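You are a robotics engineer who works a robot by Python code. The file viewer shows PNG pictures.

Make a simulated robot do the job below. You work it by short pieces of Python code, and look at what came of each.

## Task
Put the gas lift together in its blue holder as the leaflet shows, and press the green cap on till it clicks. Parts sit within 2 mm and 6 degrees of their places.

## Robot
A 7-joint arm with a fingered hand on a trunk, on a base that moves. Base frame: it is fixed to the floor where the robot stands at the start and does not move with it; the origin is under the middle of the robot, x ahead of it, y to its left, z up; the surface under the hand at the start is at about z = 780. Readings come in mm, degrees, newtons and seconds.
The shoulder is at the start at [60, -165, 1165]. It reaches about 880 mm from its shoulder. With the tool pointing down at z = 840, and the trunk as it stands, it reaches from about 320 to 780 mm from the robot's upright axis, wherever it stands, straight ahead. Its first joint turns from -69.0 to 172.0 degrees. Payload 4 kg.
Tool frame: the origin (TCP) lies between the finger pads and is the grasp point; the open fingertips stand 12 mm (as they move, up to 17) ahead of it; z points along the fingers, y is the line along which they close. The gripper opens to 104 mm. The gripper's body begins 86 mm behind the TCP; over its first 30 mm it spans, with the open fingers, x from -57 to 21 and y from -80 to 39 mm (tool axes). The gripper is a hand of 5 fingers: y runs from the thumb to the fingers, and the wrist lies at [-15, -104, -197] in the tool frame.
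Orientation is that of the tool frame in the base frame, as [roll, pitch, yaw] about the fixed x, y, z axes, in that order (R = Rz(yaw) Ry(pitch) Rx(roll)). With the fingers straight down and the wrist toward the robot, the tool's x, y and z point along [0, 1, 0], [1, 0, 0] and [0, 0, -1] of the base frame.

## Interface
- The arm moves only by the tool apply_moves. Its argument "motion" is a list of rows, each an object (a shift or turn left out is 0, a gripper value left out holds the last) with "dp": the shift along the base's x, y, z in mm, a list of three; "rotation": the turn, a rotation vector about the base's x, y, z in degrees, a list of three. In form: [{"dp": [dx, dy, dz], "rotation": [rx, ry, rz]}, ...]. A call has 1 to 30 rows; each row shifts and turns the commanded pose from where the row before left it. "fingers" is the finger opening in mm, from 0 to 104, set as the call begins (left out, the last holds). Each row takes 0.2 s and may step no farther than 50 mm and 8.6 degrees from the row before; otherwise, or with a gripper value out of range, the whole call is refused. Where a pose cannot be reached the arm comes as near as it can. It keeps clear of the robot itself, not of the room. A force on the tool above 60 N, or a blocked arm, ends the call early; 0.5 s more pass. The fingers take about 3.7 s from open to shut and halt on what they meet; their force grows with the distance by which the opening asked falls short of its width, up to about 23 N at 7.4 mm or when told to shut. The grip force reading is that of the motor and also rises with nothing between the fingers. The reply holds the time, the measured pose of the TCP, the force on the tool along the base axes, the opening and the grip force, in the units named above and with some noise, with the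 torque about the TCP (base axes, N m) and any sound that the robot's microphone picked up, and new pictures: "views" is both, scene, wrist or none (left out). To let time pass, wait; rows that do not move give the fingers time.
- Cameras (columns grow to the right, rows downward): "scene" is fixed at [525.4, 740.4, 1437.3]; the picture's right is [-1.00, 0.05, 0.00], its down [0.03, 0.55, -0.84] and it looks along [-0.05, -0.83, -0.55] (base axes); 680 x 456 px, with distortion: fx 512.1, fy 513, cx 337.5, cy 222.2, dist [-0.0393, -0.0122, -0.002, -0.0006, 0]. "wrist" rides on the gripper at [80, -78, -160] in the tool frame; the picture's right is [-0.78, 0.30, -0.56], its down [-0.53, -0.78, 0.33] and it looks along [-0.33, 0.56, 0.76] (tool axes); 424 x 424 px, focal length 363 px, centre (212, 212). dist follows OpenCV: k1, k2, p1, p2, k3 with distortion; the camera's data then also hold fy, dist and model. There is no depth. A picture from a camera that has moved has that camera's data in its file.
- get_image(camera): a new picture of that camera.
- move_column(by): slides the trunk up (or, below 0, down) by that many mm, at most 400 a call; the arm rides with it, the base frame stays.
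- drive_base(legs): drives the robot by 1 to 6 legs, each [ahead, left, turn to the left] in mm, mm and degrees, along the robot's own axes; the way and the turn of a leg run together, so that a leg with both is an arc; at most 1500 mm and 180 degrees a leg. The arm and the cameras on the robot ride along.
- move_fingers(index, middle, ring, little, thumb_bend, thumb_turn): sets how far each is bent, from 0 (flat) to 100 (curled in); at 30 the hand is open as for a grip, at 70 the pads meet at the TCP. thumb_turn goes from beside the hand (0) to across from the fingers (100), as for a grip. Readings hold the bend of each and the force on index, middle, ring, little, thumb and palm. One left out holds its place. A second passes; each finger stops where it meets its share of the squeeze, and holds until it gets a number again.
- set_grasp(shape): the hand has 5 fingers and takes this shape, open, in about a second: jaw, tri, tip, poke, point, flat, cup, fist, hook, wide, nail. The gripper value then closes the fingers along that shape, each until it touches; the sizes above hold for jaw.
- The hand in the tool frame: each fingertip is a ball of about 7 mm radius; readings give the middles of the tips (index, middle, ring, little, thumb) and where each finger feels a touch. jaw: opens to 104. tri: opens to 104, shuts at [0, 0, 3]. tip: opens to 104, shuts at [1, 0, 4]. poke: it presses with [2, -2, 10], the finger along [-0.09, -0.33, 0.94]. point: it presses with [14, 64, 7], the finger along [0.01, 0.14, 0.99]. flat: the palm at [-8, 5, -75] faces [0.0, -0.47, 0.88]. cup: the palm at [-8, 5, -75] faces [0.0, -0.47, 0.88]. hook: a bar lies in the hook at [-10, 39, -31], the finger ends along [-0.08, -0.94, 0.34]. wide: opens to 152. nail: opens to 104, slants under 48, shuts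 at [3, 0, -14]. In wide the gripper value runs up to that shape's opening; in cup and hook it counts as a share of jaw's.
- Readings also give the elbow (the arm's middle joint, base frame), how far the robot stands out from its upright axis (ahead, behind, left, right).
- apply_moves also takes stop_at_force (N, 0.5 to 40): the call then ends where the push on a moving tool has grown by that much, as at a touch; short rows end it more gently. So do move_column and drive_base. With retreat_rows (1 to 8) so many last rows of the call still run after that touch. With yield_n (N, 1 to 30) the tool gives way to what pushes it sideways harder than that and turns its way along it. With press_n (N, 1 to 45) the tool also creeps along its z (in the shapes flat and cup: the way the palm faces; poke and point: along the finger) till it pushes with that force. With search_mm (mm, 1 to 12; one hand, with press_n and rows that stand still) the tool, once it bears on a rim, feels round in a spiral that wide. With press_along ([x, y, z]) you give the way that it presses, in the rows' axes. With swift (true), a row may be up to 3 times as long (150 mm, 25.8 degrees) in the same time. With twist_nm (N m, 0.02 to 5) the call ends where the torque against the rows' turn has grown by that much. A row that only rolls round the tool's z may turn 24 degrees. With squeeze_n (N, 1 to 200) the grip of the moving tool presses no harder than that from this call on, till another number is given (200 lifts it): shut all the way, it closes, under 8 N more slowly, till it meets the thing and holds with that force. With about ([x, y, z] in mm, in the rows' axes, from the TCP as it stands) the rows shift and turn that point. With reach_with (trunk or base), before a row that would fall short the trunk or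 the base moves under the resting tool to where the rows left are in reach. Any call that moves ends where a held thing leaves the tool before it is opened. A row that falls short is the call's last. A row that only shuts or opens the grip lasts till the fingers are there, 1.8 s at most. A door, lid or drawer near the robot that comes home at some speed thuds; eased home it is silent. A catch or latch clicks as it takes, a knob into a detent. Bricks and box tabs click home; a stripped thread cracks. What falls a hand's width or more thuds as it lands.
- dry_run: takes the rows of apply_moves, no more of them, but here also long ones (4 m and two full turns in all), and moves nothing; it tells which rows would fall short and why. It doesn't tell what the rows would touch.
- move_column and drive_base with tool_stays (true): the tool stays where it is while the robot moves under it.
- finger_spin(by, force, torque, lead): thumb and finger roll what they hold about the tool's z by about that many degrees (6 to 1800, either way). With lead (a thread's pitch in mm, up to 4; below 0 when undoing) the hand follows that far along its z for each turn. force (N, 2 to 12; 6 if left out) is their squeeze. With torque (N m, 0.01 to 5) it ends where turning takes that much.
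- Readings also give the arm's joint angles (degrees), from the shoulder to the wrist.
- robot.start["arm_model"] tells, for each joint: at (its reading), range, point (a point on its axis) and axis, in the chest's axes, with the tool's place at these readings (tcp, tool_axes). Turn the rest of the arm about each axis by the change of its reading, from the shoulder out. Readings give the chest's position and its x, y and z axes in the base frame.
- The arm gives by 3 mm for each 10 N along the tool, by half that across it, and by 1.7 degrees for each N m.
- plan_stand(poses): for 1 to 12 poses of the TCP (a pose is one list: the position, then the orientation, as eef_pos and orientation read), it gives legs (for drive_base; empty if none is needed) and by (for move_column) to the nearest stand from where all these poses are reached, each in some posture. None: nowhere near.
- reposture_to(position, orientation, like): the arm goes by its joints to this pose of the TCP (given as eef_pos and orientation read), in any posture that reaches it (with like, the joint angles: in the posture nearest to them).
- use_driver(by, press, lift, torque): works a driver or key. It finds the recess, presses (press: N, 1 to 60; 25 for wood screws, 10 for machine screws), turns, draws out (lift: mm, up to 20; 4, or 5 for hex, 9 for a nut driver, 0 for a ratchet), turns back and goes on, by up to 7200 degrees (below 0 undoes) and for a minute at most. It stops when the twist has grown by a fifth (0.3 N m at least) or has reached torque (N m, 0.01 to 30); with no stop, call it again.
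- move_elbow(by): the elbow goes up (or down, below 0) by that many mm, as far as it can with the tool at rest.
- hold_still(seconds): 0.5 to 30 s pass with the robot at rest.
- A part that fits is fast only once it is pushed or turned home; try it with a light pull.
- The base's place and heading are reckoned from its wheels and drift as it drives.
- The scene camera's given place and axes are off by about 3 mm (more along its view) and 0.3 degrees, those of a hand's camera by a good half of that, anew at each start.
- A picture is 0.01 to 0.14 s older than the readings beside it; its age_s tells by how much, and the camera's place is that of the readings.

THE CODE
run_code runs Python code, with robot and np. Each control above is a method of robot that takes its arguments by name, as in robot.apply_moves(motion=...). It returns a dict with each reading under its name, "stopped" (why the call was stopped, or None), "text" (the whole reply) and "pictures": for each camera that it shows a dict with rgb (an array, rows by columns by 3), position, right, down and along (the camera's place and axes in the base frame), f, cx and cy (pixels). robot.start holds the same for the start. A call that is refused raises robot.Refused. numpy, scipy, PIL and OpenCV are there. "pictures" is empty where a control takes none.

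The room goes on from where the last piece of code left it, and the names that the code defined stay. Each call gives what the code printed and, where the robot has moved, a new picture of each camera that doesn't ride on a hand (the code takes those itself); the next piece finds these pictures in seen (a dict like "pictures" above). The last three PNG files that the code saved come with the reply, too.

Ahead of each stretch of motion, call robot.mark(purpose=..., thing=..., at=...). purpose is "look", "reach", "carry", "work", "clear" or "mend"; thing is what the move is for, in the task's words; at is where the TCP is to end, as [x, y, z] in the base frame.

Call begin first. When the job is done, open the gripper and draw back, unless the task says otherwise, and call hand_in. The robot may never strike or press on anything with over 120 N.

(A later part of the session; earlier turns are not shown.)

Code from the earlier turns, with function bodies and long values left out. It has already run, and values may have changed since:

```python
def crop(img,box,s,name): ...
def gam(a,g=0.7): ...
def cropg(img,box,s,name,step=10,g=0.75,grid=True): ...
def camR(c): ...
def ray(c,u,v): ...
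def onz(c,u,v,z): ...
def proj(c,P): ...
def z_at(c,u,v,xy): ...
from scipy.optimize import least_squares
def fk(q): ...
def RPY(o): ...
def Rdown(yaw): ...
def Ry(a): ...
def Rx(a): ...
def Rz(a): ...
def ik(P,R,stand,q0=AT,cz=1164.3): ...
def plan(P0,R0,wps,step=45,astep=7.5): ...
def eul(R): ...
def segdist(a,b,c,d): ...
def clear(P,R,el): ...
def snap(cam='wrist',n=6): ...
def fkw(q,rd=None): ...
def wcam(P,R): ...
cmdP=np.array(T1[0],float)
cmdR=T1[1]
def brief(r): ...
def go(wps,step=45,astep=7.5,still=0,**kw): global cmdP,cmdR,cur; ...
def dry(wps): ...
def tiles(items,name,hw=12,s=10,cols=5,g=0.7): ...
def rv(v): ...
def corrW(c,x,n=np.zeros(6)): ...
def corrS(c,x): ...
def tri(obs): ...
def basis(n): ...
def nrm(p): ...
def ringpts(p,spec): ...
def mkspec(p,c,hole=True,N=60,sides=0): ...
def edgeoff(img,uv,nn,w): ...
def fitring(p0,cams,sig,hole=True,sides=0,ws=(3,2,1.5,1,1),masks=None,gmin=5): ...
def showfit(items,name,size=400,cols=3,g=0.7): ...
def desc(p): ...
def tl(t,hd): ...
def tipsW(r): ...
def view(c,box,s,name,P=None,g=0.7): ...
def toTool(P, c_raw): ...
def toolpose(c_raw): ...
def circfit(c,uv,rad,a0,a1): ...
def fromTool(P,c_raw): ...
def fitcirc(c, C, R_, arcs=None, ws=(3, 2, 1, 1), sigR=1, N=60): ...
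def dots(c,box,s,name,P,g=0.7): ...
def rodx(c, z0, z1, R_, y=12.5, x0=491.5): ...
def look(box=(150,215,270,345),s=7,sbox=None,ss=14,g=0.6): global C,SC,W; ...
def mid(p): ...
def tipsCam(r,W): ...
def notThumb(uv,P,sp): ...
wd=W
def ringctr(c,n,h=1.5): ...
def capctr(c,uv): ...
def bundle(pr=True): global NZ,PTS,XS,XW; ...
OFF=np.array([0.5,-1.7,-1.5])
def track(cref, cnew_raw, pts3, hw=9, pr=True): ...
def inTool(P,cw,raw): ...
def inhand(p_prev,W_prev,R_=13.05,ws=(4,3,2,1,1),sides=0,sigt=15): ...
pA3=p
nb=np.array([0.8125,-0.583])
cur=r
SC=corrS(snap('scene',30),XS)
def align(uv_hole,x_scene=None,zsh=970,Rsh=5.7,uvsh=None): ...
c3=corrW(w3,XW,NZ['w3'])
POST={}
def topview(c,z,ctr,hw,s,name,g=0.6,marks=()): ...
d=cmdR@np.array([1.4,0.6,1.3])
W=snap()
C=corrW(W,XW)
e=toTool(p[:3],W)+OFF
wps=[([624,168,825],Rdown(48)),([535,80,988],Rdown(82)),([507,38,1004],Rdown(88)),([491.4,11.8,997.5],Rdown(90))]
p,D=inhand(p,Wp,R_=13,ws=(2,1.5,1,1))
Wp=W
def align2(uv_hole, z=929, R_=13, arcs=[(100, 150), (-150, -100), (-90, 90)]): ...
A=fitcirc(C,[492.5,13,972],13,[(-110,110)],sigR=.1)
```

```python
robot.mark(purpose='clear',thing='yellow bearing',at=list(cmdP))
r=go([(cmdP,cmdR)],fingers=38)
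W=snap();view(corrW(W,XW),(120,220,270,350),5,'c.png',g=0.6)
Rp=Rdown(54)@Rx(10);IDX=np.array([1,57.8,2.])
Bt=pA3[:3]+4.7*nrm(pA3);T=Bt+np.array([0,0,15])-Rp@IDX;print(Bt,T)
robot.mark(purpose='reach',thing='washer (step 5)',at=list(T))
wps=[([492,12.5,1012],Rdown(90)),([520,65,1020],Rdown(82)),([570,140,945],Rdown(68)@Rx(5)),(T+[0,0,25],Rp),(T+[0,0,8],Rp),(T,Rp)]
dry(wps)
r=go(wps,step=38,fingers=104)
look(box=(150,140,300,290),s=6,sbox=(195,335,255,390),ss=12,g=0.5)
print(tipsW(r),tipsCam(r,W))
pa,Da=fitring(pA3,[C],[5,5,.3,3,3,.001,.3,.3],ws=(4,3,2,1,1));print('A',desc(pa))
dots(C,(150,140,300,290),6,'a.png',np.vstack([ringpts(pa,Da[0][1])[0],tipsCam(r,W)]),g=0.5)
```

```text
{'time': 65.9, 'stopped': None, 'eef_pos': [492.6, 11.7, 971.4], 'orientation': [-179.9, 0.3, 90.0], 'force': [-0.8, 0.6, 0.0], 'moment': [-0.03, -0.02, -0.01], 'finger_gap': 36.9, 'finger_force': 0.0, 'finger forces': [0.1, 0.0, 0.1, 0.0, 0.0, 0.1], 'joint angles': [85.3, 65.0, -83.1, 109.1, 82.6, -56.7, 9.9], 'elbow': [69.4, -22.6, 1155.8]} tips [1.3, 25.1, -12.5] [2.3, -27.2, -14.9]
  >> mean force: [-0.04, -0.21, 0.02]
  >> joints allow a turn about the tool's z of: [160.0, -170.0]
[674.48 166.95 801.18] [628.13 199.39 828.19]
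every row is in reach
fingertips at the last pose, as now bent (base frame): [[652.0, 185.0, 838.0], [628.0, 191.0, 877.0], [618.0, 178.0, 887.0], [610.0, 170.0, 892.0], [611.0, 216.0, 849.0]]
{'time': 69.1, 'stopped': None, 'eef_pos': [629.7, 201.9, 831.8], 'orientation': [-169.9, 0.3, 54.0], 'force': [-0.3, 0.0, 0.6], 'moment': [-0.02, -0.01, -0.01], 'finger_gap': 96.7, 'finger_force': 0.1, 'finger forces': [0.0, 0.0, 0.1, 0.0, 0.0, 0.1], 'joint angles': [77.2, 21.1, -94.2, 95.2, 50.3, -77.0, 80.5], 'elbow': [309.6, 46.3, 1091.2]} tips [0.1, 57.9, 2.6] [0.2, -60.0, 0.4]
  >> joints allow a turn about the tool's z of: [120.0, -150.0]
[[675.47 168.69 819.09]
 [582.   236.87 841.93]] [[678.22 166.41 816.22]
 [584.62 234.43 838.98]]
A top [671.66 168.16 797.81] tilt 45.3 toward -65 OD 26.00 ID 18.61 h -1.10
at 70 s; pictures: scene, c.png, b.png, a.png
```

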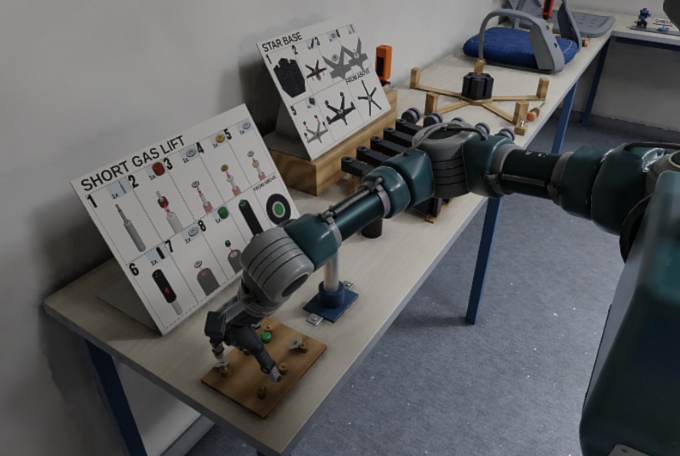

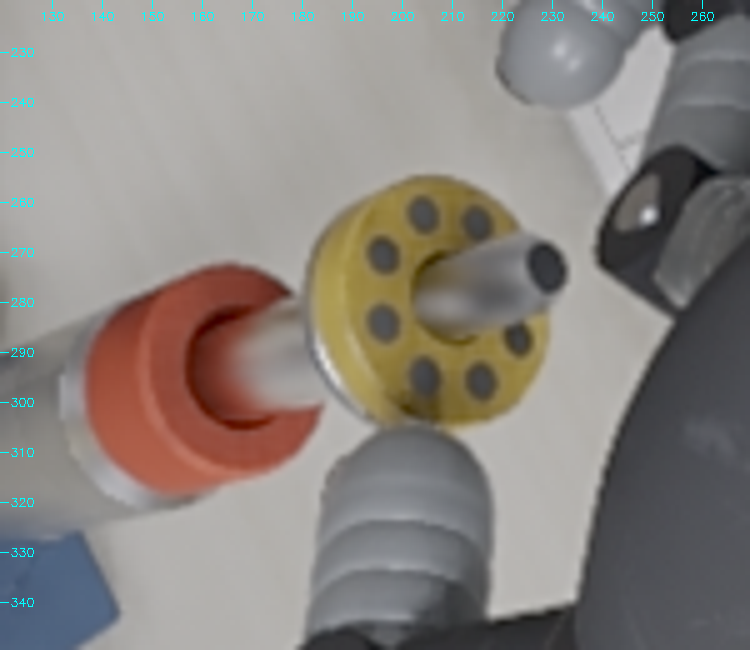

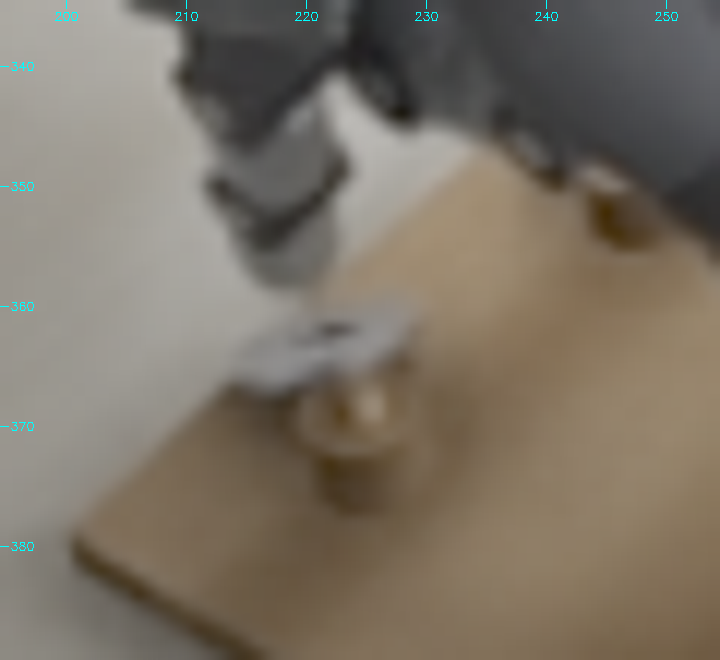

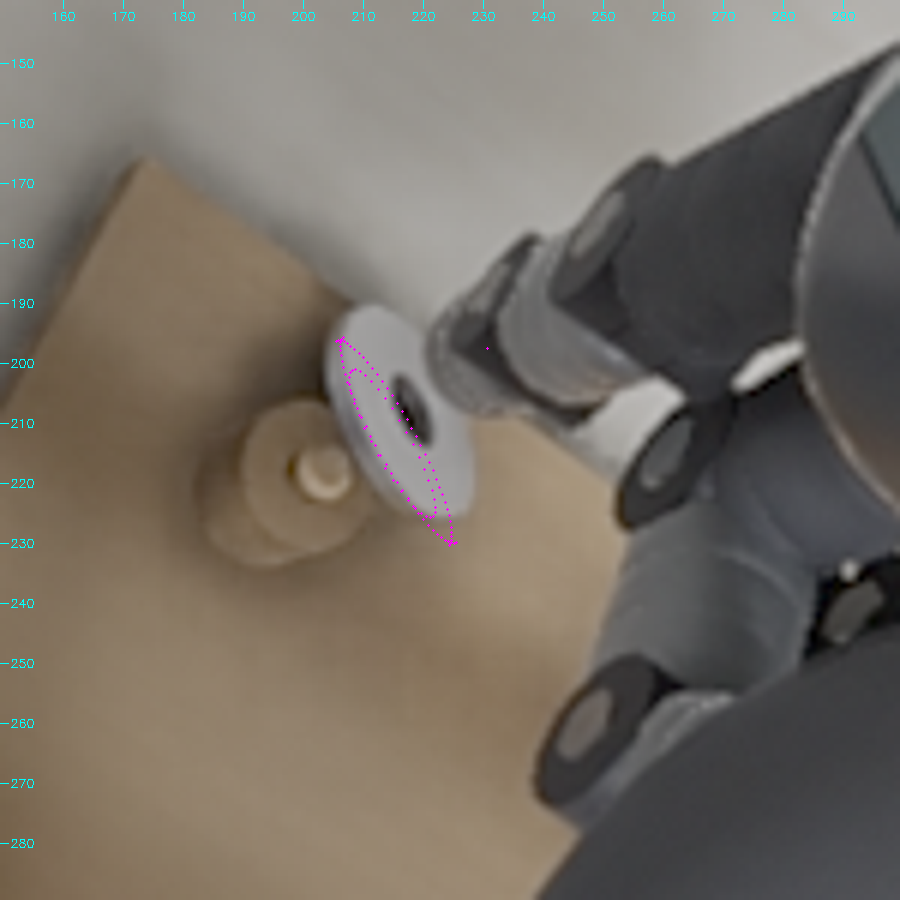

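```python
cD=corrW(wd,XW,NZ['wd'])
cw=track(c3,W,[PTS[n] for n in ('b4','b1','cap')]+[[*POST['bear'][:2],800],[*POST['cap'][:2],799],PTS['L1']])
for t in (tl(35,-68),tl(55,-68)):
    pa,Da=fitring([*onz(cw,217.8,207.8,796.5),*t,13,4.4,2.5],[cw],[5,5,.3,10,10,.001,.3,.3],ws=(3,2,1,1));print('A',desc(pa),proj(SC,pa[:3]))
    if t==tl(35,-68): pA5=pa;D5=Da
def tipsTrue(r,cw,raw):
    cn=corrW(raw,XW);return np.array([cw['position']+camR(cw).T@camR(cn)@(P-cn['position']) for P in tipsCam(r,raw)])
tt=tipsTrue(cur,cw,W);print(tt,proj(SC,tt[0]),circfit(SC,(218,354.3),4,20,160))
print('tri',tri([(cw,(217.8,207.8)),(SC,(221.7,362.3))]))
dots(cw,(160,150,260,250),8,'a.png',np.vstack([ringpts(pA5,D5[0][1])[0],tt,PTS['b4'],PTS['pegA']]),g=0.5)
dots(SC,(205,345,240,380),20,'b.png',np.vstack([ringpts(pA5,mkspec(pA5,SC))[0],tt]),g=0.5)
```

```text
track 1 [-2.57 -1.51 -0.19 -0.01  0.13  0.06] rms 0.03
A top [677.16 167.49 796.38] tilt 33.2 toward -69 OD 26.00 ID 8.73 h 2.57 [[220.74 363.44]]
A top [679.92 170.78 796.47] tilt 55.4 toward -68 OD 26.00 ID 8.41 h 3.24 [[218.74 365.05]]
[[680.14 169.07 815.09]
 [586.46 236.92 838.03]] [[217.2  356.27]] [218.46 354.53   4.3 ]
tri [674.87 172.84 804.66]
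at 70 s; pictures: a.png, b.png
```

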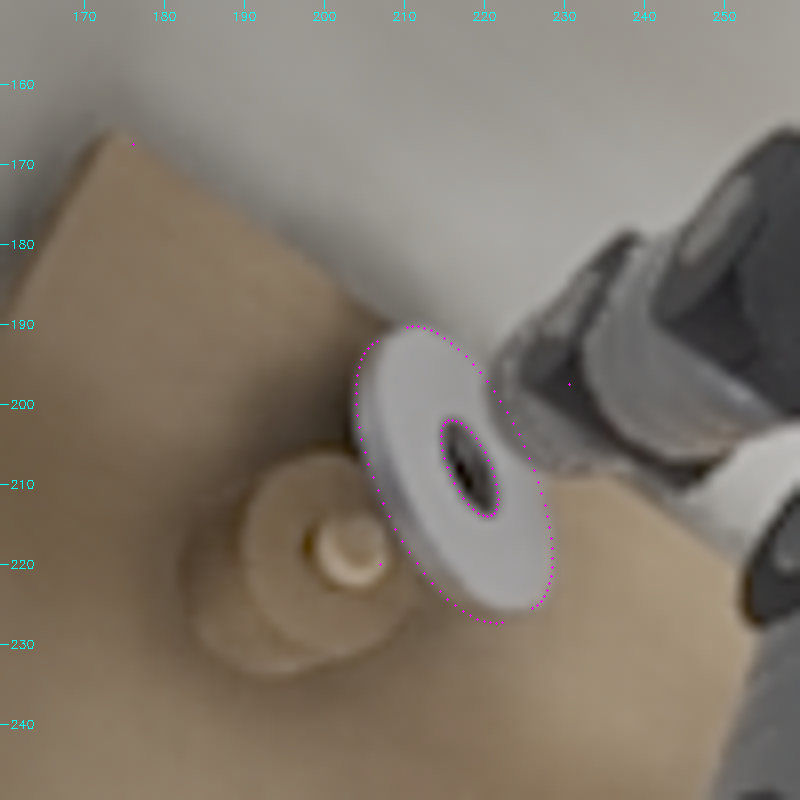

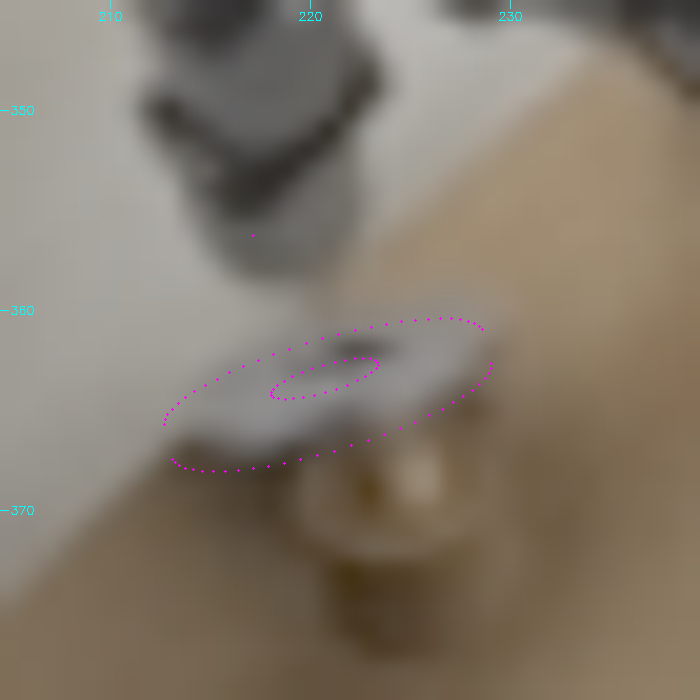

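```python
def pnp(raw,obs):
    PP=np.array([o[0] for o in obs],float);UV=np.array([o[1] for o in obs],float);x0=np.array([0.3,0,0,0.0,0.1,0.06])
    s=least_squares(lambda y:np.r_[(proj(corrW(raw,XW,y),PP)-UV).ravel()/.4,(y-x0)/np.array([1.5,1.5,1.2,.12,.12,.12])],x0,loss='soft_l1');print('pnp',s.x,s.fun[:-6]*.4);return corrW(raw,XW,s.x)
cw=pnp(W,[(PTS['b4'],(173.8,165.3)),(PTS['pegA'],(204,218.3))])
pA5,D5=fitring([*onz(cw,217.8,207.8,796.3),*tl(33,-69),13,4.4,2.5],[cw],[5,5,.2,10,10,.001,.3,.3],ws=(3,2,1,1));print('A',desc(pA5),proj(SC,pA5[:3]))
tt=tipsTrue(cur,cw,W);print(tt,proj(SC,tt[0]))
Bt=pA5[:3]+4.7*nrm(pA5);print(Bt,Bt-tt[0])
dots(cw,(0,0,424,424),2.4,'a.png',np.array([PTS[n] for n in ('b4','pegA','b1','cap','L1')]+[POST['bear'],POST['C'],PTS['wB']+[0,0,2.5]]),g=0.5)
```

```text
pnp [-0.77 -0.23  0.11  0.    0.13  0.09] [-0.33  0.25  0.23 -0.24]
A top [675.76 165.53 796.26] tilt 33.1 toward -69 OD 26.00 ID 8.75 h 2.59 [[221.77 362.53]]
[[678.66 167.45 815.5 ]
 [584.96 235.25 838.47]] [[218.23 355.28]]
[676.68 163.13 800.19] [ -1.98  -4.32 -15.3 ]
at 70 s; pictures: a.png
```

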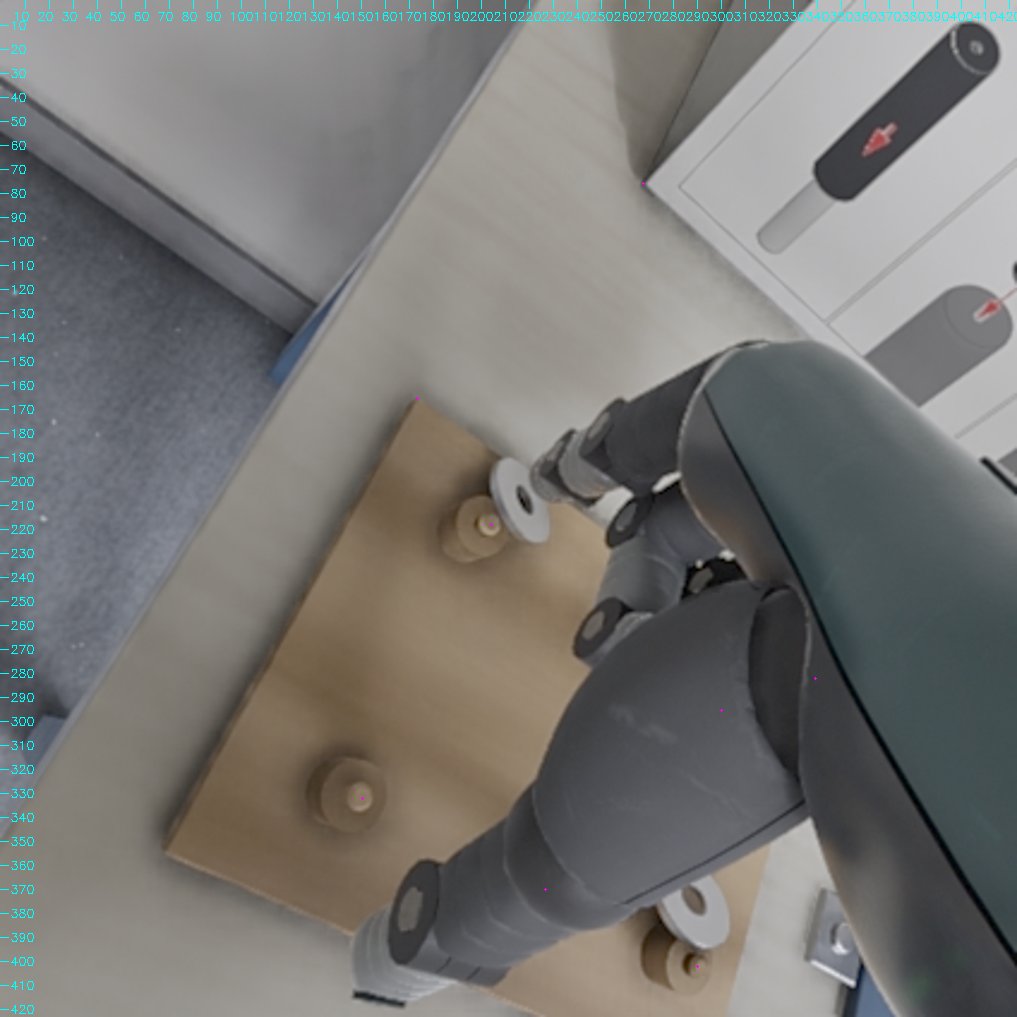

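```python
off=cmdP-(tt[0]+[0,0,0.7])   # commanded TCP minus real ball centre
n=nrm(pA5)
robot.mark(purpose='reach',thing='washer (step 5)',at=list(Bt+off))
r=go([(Bt+off+n*4+[0,0,3],Rp),(Bt+off,Rp)],step=2.5,stop_at_force=2)
look(box=(170,150,280,250),s=8,sbox=(200,340,245,385),ss=16,g=0.5)
cw2=track(cw,W,[PTS['b4'],PTS['pegA'],PTS['wB']+[0,0,2.5],POST['C'],PTS['wC'],onz(cw,68,354,787.4)]);t2=tipsTrue(cur,cw2,W);print(t2[0],Bt)
```

```text
{'time': 71.8, 'stopped': None, 'eef_pos': [627.4, 197.5, 814.3], 'orientation': [-170.0, 0.3, 54.0], 'force': [0.8, -0.6, 0.3], 'moment': [-0.03, -0.04, -0.01], 'finger_gap': 97.0, 'finger_force': 0.0, 'finger forces': [0.8, 0.1, 0.1, 0.0, 0.0, 0.1], 'joint angles': [75.6, 21.6, -94.8, 94.6, 48.5, -75.6, 80.5], 'elbow': [303.3, 42.1, 1080.9]} tips [0.1, 57.9, 2.6] [0.2, -60.0, 0.4]
  >> touch: [[2.1, 52.5, 5.5], -, -, -, -]
  >> joints allow a turn about the tool's z of: [120.0, -150.0]
track 6 [-1.34 -0.61  0.23 -0.01  0.12  0.02] rms 0.18
[675.98 162.92 799.68] [676.68 163.13 800.19]
at 72 s; pictures: scene, a.png, b.png
```

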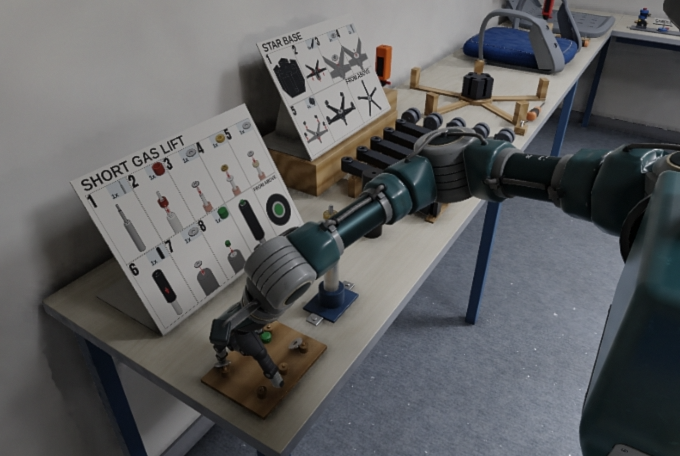

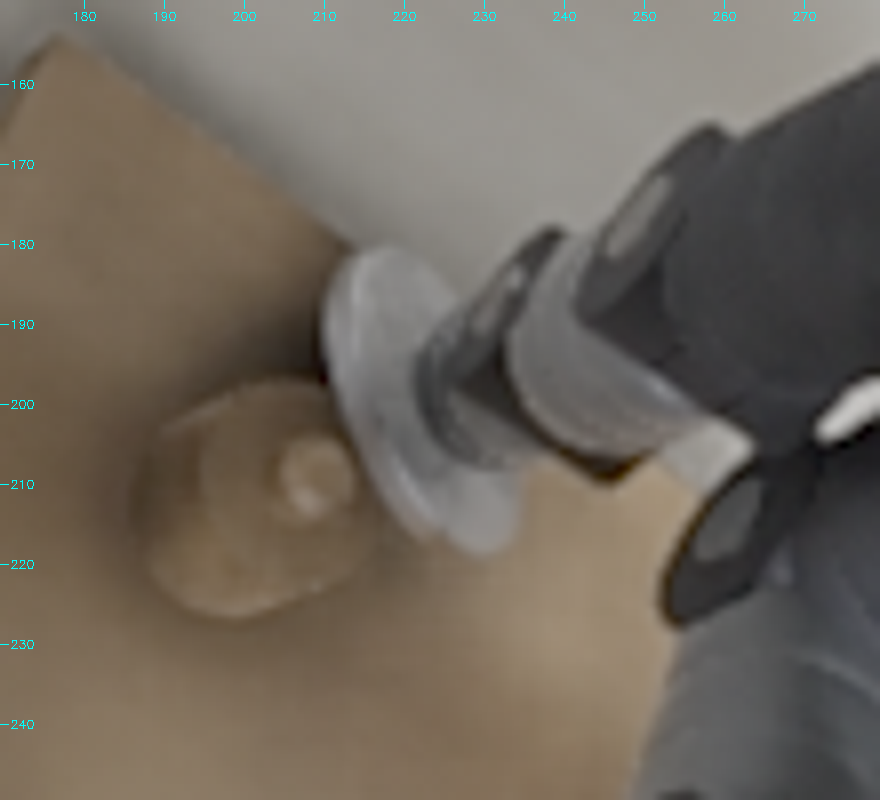

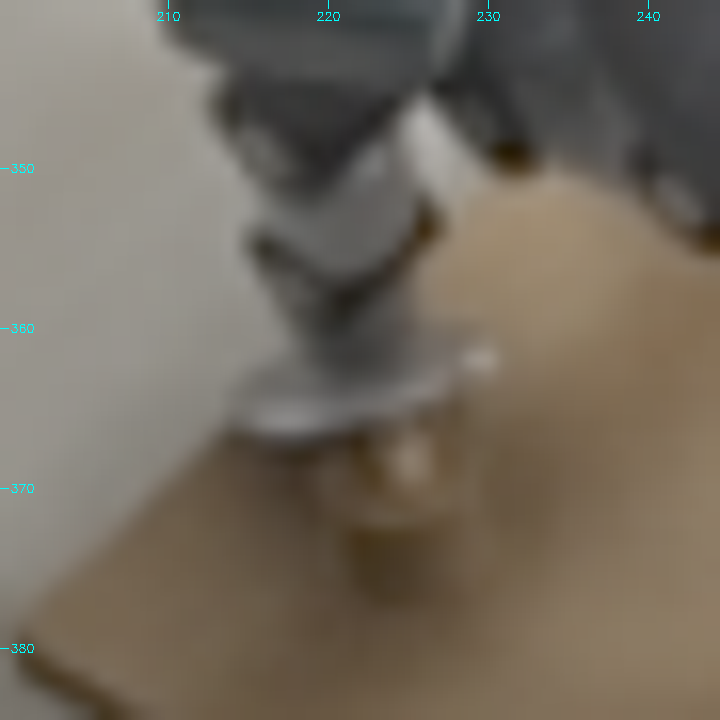

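```python
off=cmdP-t2[0]
robot.mark(purpose='work',thing='washer (step 5): slide it flat',at=list(np.array([668.7,151.6,794.9])+off))
r=go([(np.array([672.7,157.4,798.2])+off,Rp),(np.array([668.7,151.6,794.9])+off,Rp)],step=2,stop_at_force=6)
look(box=(170,150,280,250),s=8,sbox=(200,335,250,385),ss=16,g=0.5)
cw2=track(cw,W,[PTS['b4'],PTS['pegA'],PTS['wB']+[0,0,2.5],POST['C'],PTS['wC'],onz(cw,68,354,787.4)]);t2=tipsTrue(cur,cw2,W);print(t2[0])
```

```text
{'time': 74.5, 'stopped': None, 'eef_pos': [618.8, 183.7, 807.3], 'orientation': [-169.9, 0.3, 54.0], 'force': [-0.8, -0.5, -0.9], 'moment': [-0.05, -0.02, 0.0], 'finger_gap': 91.5, 'finger_force': 0.1, 'finger forces': [0.1, 0.0, 0.0, 0.0, 0.0, 0.1], 'joint angles': [74.9, 23.8, -94.9, 95.5, 48.0, -74.5, 79.6], 'elbow': [292.8, 36.6, 1078.1]} tips [-0.6, 58.5, 2.0] [0.2, -60.0, 0.4]
  >> joints allow a turn about the tool's z of: [120.0, -150.0]
track 6 [ 0.13 -0.45 -1.45 -0.18  0.19 -0.04] rms 0.64
[667.76 149.47 793.45]
at 75 s; pictures: scene, a.png, b.png
```

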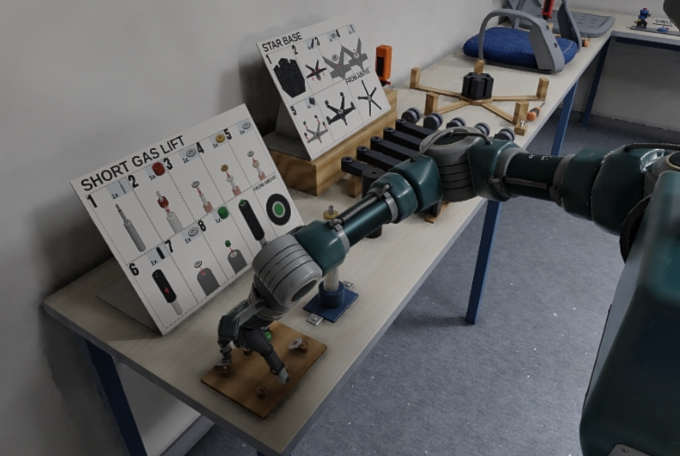

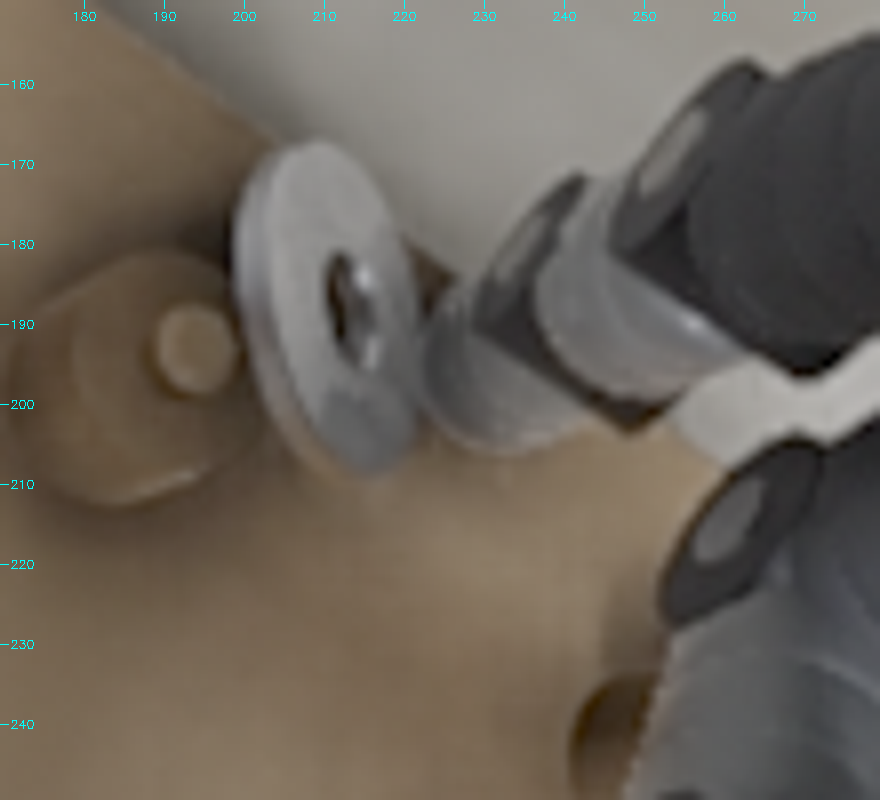

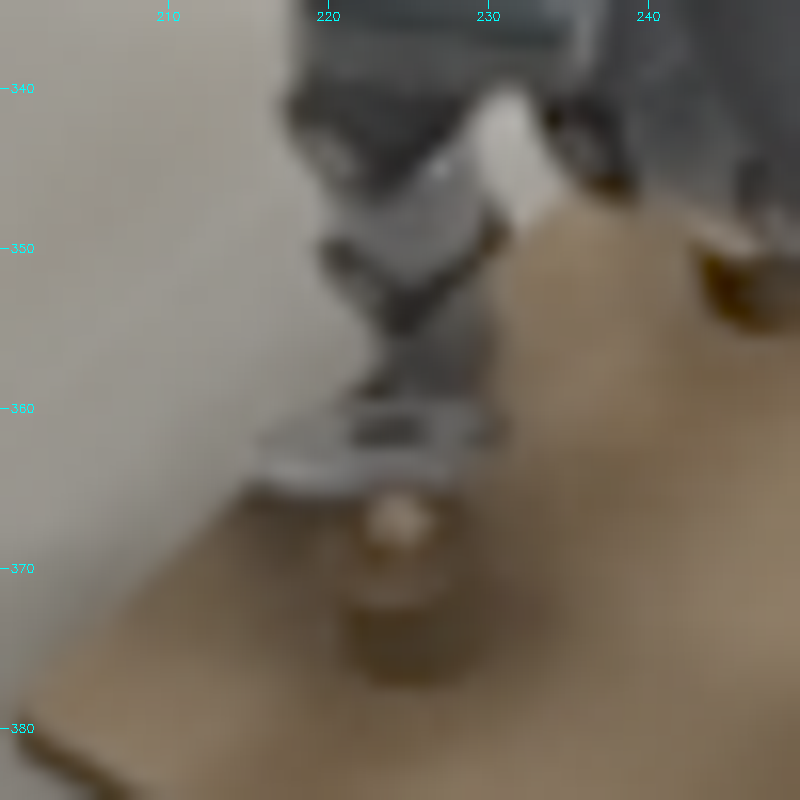

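```python
view(C,(0,0,424,424),2.4,'b.png',[PTS['b4'],PTS['pegA'],PTS['wB']+[0,0,2.5],POST['C']],g=0.5)
cw2=track(cw,W,[PTS['b4'],PTS['wB']+[0,0,2.5],POST['C'],PTS['wC'],onz(cw,68,354,787.4)]);t2=tipsTrue(cur,cw2,W);print(t2[0],proj(cw2,[t2[0],PTS['pegA']]),proj(SC,t2[0]),circfit(C,(232.5,195.5),10.3,60,200),cur['bend'])
pA6,D6=fitring([*onz(cw2,213.8,188.5,796.3),*tl(33,-80),13,4.4,2.5],[cw2],[5,5,.2,10,10,.001,.3,.3],ws=(3,2,1,1));print('A',desc(pA6),proj(SC,pA6[:3]),np.linalg.norm(pA6[:2]-PTS['wA'][:2]),pA6[:2]@nb)
dots(cw2,(160,140,260,240),8,'a.png',np.vstack([ringpts(pA6,D6[0][1])[0],t2,PTS['pegA']]),g=0.5)
```

```text
track 5 [ 0.27 -0.38 -1.79 -0.26  0.23 -0.03] rms 0.51
[667.96 149.63 793.8 ] [[232.37 197.06]
 [194.33 193.57]] [[227.97 355.93]] [232.05 196.68   9.86] [31.0, 93.0, 95.0, 96.0, 34.0, 97.0]
A top [673.32 164.47 796.23] tilt 33.3 toward -94 OD 26.00 ID 8.49 h 2.25 [[223.37 361.98]] 17.675870805770103 451.18124955805473
at 75 s; pictures: b.png, a.png
```

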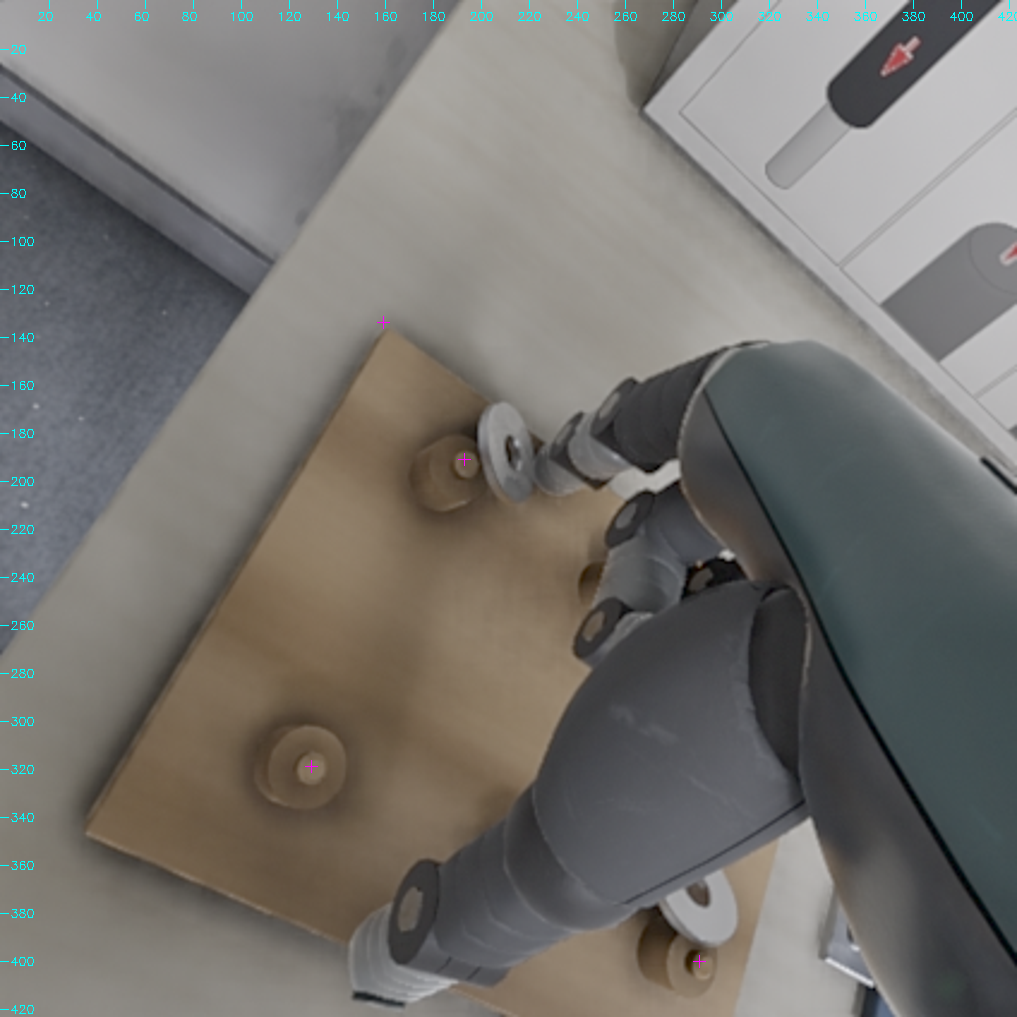

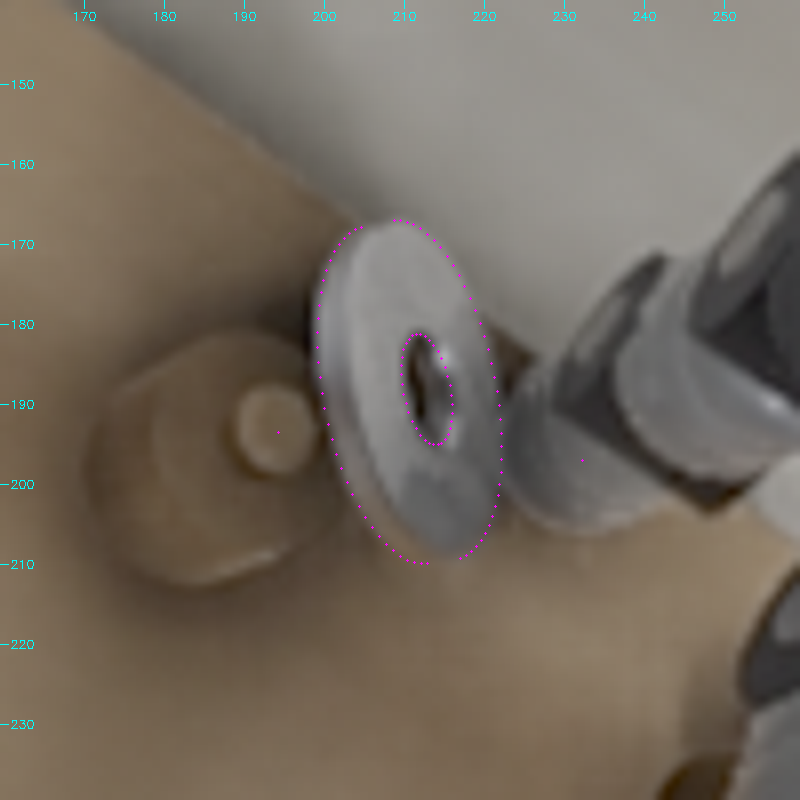

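```python
n=nrm(pA6);Bt=pA6[:3]+4.7*n
off=(off+cmdP-t2[0])/2
robot.mark(purpose='mend',thing='washer (step 5): slide it flat',at=list(Bt+off))
r=go([(cmdP+[0,1,5],Rp),(Bt+off+n*4,Rp),(Bt+off-n*0.5,Rp)],step=4)
def sync():
    global cmdP;cmdP=np.array(cur['eef_pos'],float)
r=robot.apply_moves(motion=[dict(dp=[0,0,0])]*4,press_n=3,press_along=[0,0.3,-0.95]);cur=r;brief(r);sync()
look(box=(170,150,280,250),s=8,sbox=(200,335,250,385),ss=16,g=0.5)
TP=[PTS['b4'],PTS['wB']+[0,0,2.5],POST['C'],PTS['wC'],onz(cw,68,354,787.4)]
cw2=track(cw,W,TP);t2=tipsTrue(cur,cw2,W);print(t2[0],Bt)
```

```text
{'time': 76.8, 'stopped': None, 'eef_pos': [624.3, 195.4, 813.4], 'orientation': [-169.9, 0.3, 54.0], 'force': [0.2, -0.4, -0.8], 'moment': [-0.01, -0.08, -0.01], 'finger_gap': 91.5, 'finger_force': 0.1, 'finger forces': [0.2, 0.0, 0.0, 0.1, 0.0, 0.0], 'joint angles': [75.1, 22.2, -94.3, 95.3, 48.2, -75.9, 80.3], 'elbow': [300.2, 44.0, 1082.7]} tips [-0.6, 58.5, 2.0] [0.2, -60.0, 0.4]
  >> joints allow a turn about the tool's z of: [120.0, -150.0]
{'time': 78.0, 'stopped': None, 'eef_pos': [624.6, 196.3, 810.8], 'orientation': [-170.1, 0.2, 54.1], 'force': [-0.4, 0.2, 2.7], 'moment': [-0.1, -0.08, 0.05], 'finger_gap': 91.0, 'finger_force': 0.0, 'finger forces': [2.3, 0.1, 0.0, 0.1, 0.0, 0.0], 'joint angles': [74.8, 22.1, -94.4, 95.2, 47.7, -75.8, 80.5], 'elbow': [302.2, 43.0, 1077.8]} tips [-0.6, 59.2, 1.0] [0.2, -60.0, 0.4]
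  >> mean force: [0.07, -0.33, 1.35]
  >> touch: [[0.8, 60.8, 6.2], -, -, -, -]
  >> joints allow a turn about the tool's z of: [120.0, -150.0]
track 5 [-0.83 -0.38 -0.3  -0.03  0.12  0.05] rms 0.12
[673.89 161.13 798.58] [673.12 161.9  800.16]
at 79 s; pictures: scene, a.png, b.png
```

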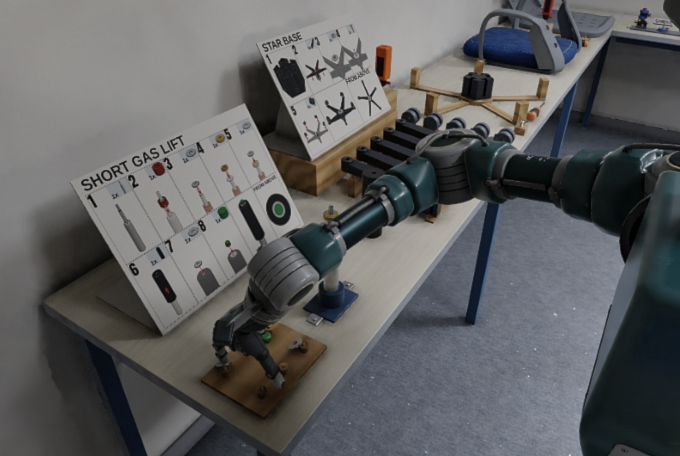

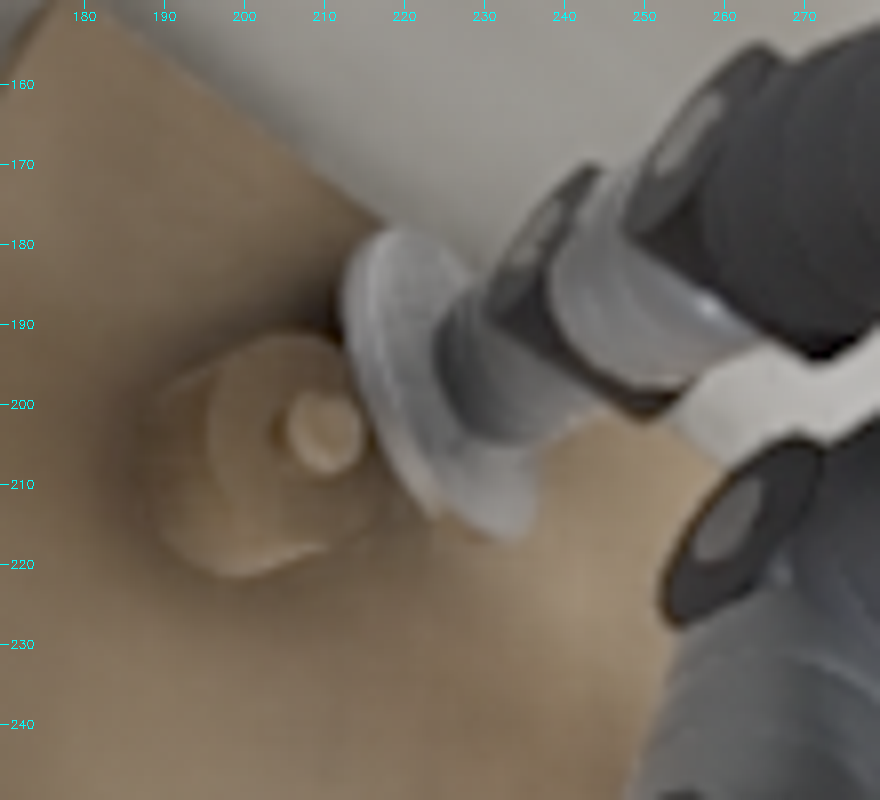

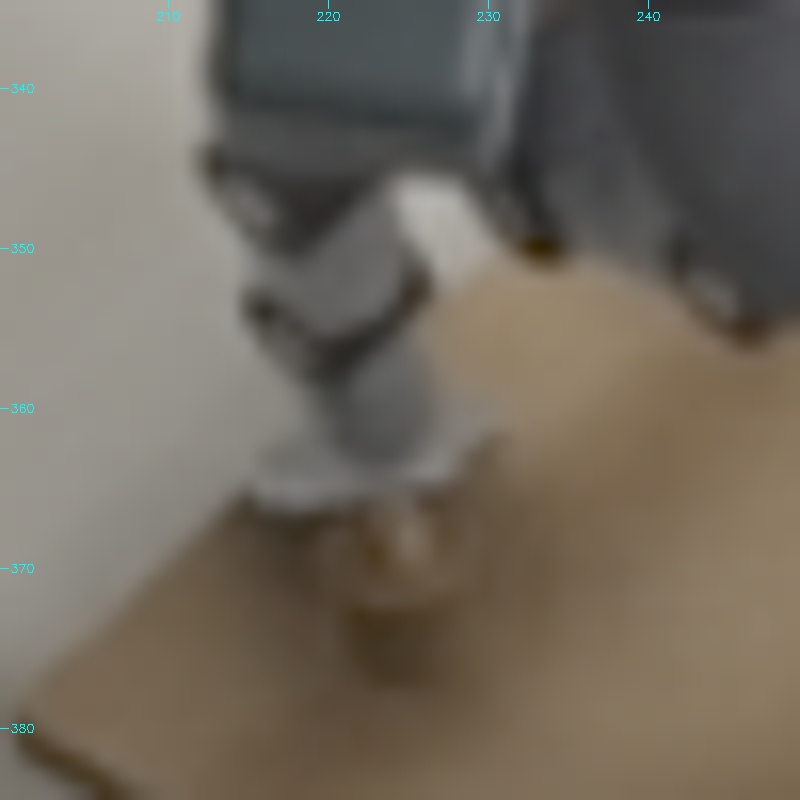

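```python
u=np.array([np.cos(np.radians(-107)),np.sin(np.radians(-107))])
robot.mark(purpose='work',thing='washer (step 5): slide it flat',at=list(cmdP+[*(u*12),-4]))
r=robot.apply_moves(motion=[dict(dp=[*(u*1.5),-0.45])]*8,press_n=3,press_along=[0,0,-1]);cur=r;brief(r);sync()
look(box=(170,150,280,250),s=8,sbox=(200,335,250,385),ss=16,g=0.5)
cw2=track(cw,W,TP);t2=tipsTrue(cur,cw2,W);print(t2[0])
```

```text
{'time': 80.7, 'stopped': None, 'eef_pos': [621.1, 185.7, 811.7], 'orientation': [-170.0, 0.2, 54.1], 'force': [-1.2, -0.2, 0.9], 'moment': [-0.01, -0.03, -0.04], 'finger_gap': 91.0, 'finger_force': 0.0, 'finger forces': [1.2, 0.1, 0.1, 0.0, 0.0, 0.0], 'joint angles': [74.8, 23.5, -94.2, 95.3, 47.9, -75.1, 79.4], 'elbow': [293.4, 40.3, 1078.4]} tips [-0.2, 45.8, 5.0] [0.2, -60.0, 0.4]
  >> touch: [[2.8, 48.0, 11.0], -, -, -, -]
  >> joints allow a turn about the tool's z of: [120.0, -150.0]
track 5 [-0.28 -0.25  0.46 -0.01  0.21  0.13] rms 0.29
[659.48 158.72 795.86]
at 81 s; pictures: scene, a.png, b.png
```

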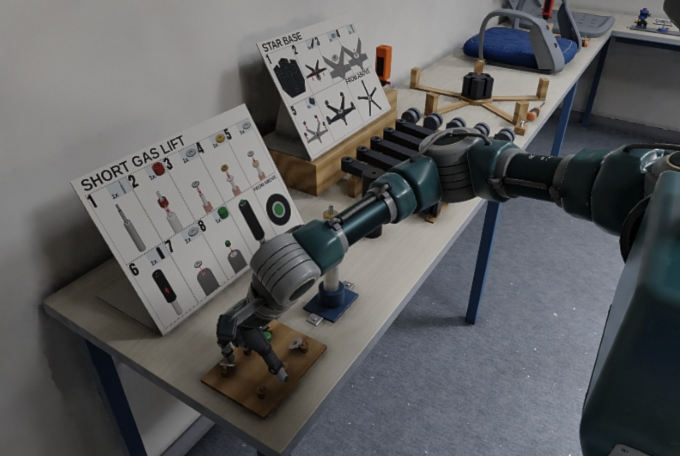

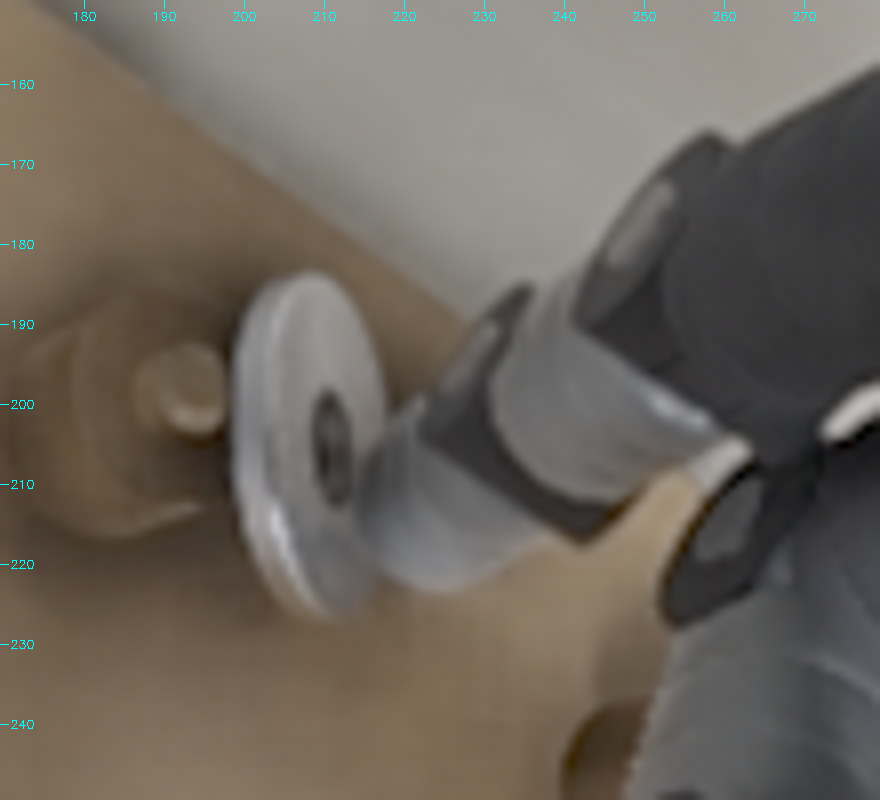

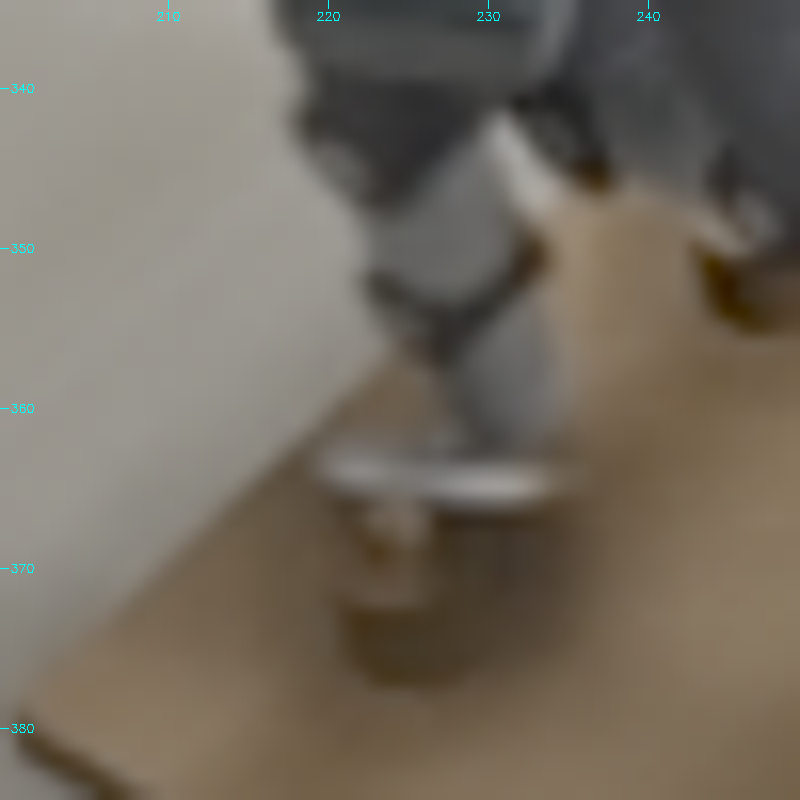

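```python
for t in (tl(38,-105),):
    pA7,D7=fitring([*onz(cw2,211,205.7,797.5),*t,13,4.4,2.5],[cw2],[5,5,.3,10,10,.001,.3,.3],ws=(3,2,1,1));print('A',desc(pA7),proj(SC,pA7[:3]),mid(pA7)[:2]-PTS['wA'][:2],pA7[:2]@nb)
dots(cw2,(160,150,260,250),8,'a.png',np.vstack([ringpts(pA7,D7[0][1])[0],t2,PTS['pegA']]),g=0.5)
```

```text
A top [664.85 167.77 797.46] tilt 39.6 toward -100 OD 26.00 ID 9.06 h 2.55 [[228.29 362.83]] [ -3.58 -12.93] 442.38107584026017
at 81 s; pictures: a.png
```

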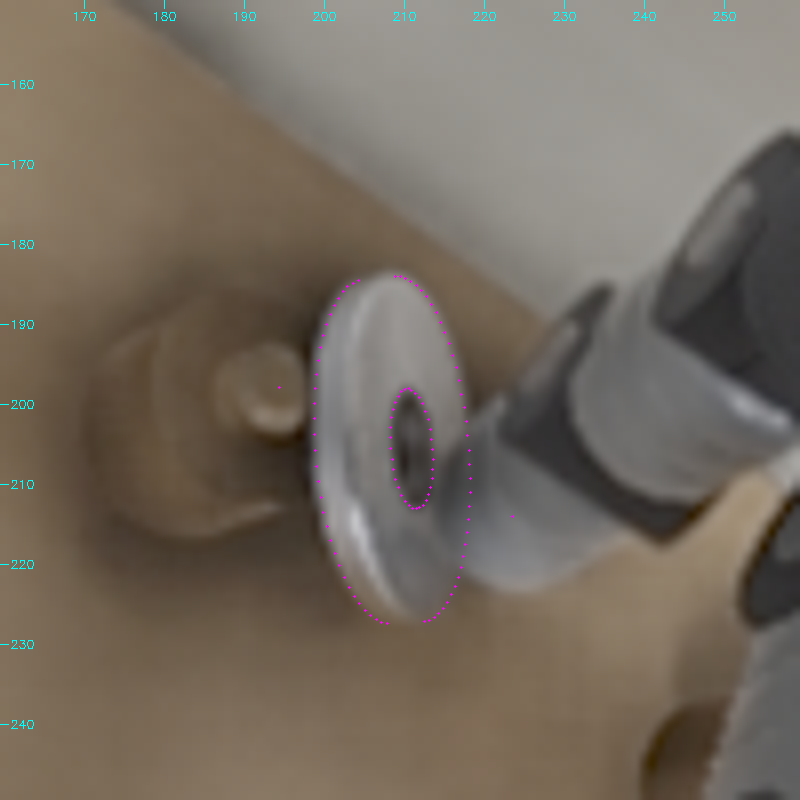

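```python
cmdR=RPY(cur['orientation']);cmdR=Rp
Rf=Rdown(73);FK=np.array([2.0,-0.3,-14.5]);post=np.array([*PTS['wA'][:2]])
u=np.array([np.cos(np.radians(-106)),np.sin(np.radians(-106))])
def fork(rad,z): return np.array([*(post+u*rad),z])-Rf@FK
robot.mark(purpose='mend',thing='washer (step 5): slide it flat',at=list(fork(-4,805)))
r=go([(cmdP+[0,-2,22],Rp)],step=11)
r=go([(fork(-4,842),Rf),(fork(-4,822),Rf)],step=5.5,astep=3,fingers=17)
print(cur['fingertips'])
r=go([(fork(-4,804),Rf)],step=4.5)
look(box=(160,200,290,340),s=7,sbox=(195,335,255,390),ss=14,g=0.5)
TP2=[PTS['b4'],PTS['b1'],PTS['cap'],PTS['pegA'],[*POST['cap'][:2],800]]
cw3=track(cD,W,TP2);t3=tipsTrue(cur,cw3,W);print(t3,t3.mean(0),post+u*-4)
```

```text
{'time': 82.4, 'stopped': None, 'eef_pos': [621.8, 183.9, 832.1], 'orientation': [-169.8, 0.1, 54.1], 'force': [-0.6, 1.1, 0.0], 'moment': [0.02, -0.01, -0.01], 'finger_gap': 99.0, 'finger_force': 0.0, 'finger forces': [0.0, 0.0, 0.0, 0.0, 0.1, 0.0], 'joint angles': [76.4, 24.2, -92.7, 96.6, 49.9, -77.0, 78.4], 'elbow': [292.1, 36.7, 1088.6]} tips [0.1, 59.4, 1.6] [0.2, -60.0, 0.4]
  >> joints allow a turn about the tool's z of: [120.0, -150.0]
{'time': 85.4, 'stopped': None, 'eef_pos': [671.0, 183.3, 805.9], 'orientation': [179.9, 0.2, 73.1], 'force': [0.0, -0.2, 0.2], 'moment': [-0.01, 0.0, 0.0], 'finger_gap': 16.2, 'finger_force': 0.1, 'finger forces': [0.0, 0.0, 0.0, 0.1, 0.0, 0.0], 'joint angles': [74.1, 23.0, -96.0, 90.9, 40.7, -58.3, 64.6], 'elbow': [295.2, 42.4, 1076.8]} tips [3.5, 15.5, -13.0] [2.3, -16.0, -13.3]
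  >> joints allow a turn about the tool's z of: [130.0, -120.0]
[[3.5, 15.5, -13.0], [-9.0, -4.9, -46.2], [-24.8, -7.1, -55.1], [-36.1, -8.0, -61.3], [2.3, -16.0, -13.3]]
{'time': 86.6, 'stopped': None, 'eef_pos': [669.5, 184.3, 791.0], 'orientation': [179.7, 0.2, 73.2], 'force': [-3.2, 0.4, 6.9], 'moment': [0.02, 0.04, 0.03], 'finger_gap': 16.6, 'finger_force': 0.0, 'finger forces': [0.1, 0.1, 0.1, 0.0, 7.0, 0.1], 'joint angles': [72.4, 22.5, -96.2, 89.5, 39.1, -57.0, 64.8], 'elbow': [295.7, 46.6, 1065.0]} tips [3.5, 15.5, -13.0] [2.1, -15.5, -16.4]
  >> touch: [-, -, -, -, [-1.7, -10.4, -8.3]]
  >> joints allow a turn about the tool's z of: [120.0, -120.0]
track 2 [-1.24 -0.43  0.36  0.01  0.11 -0.02] rms 0.06
[[688.06 182.3  803.21]
 [657.98 189.96 806.52]] [673.02 186.13 804.86] [669.68 185.35]
at 87 s; pictures: scene, a.png, b.png
```

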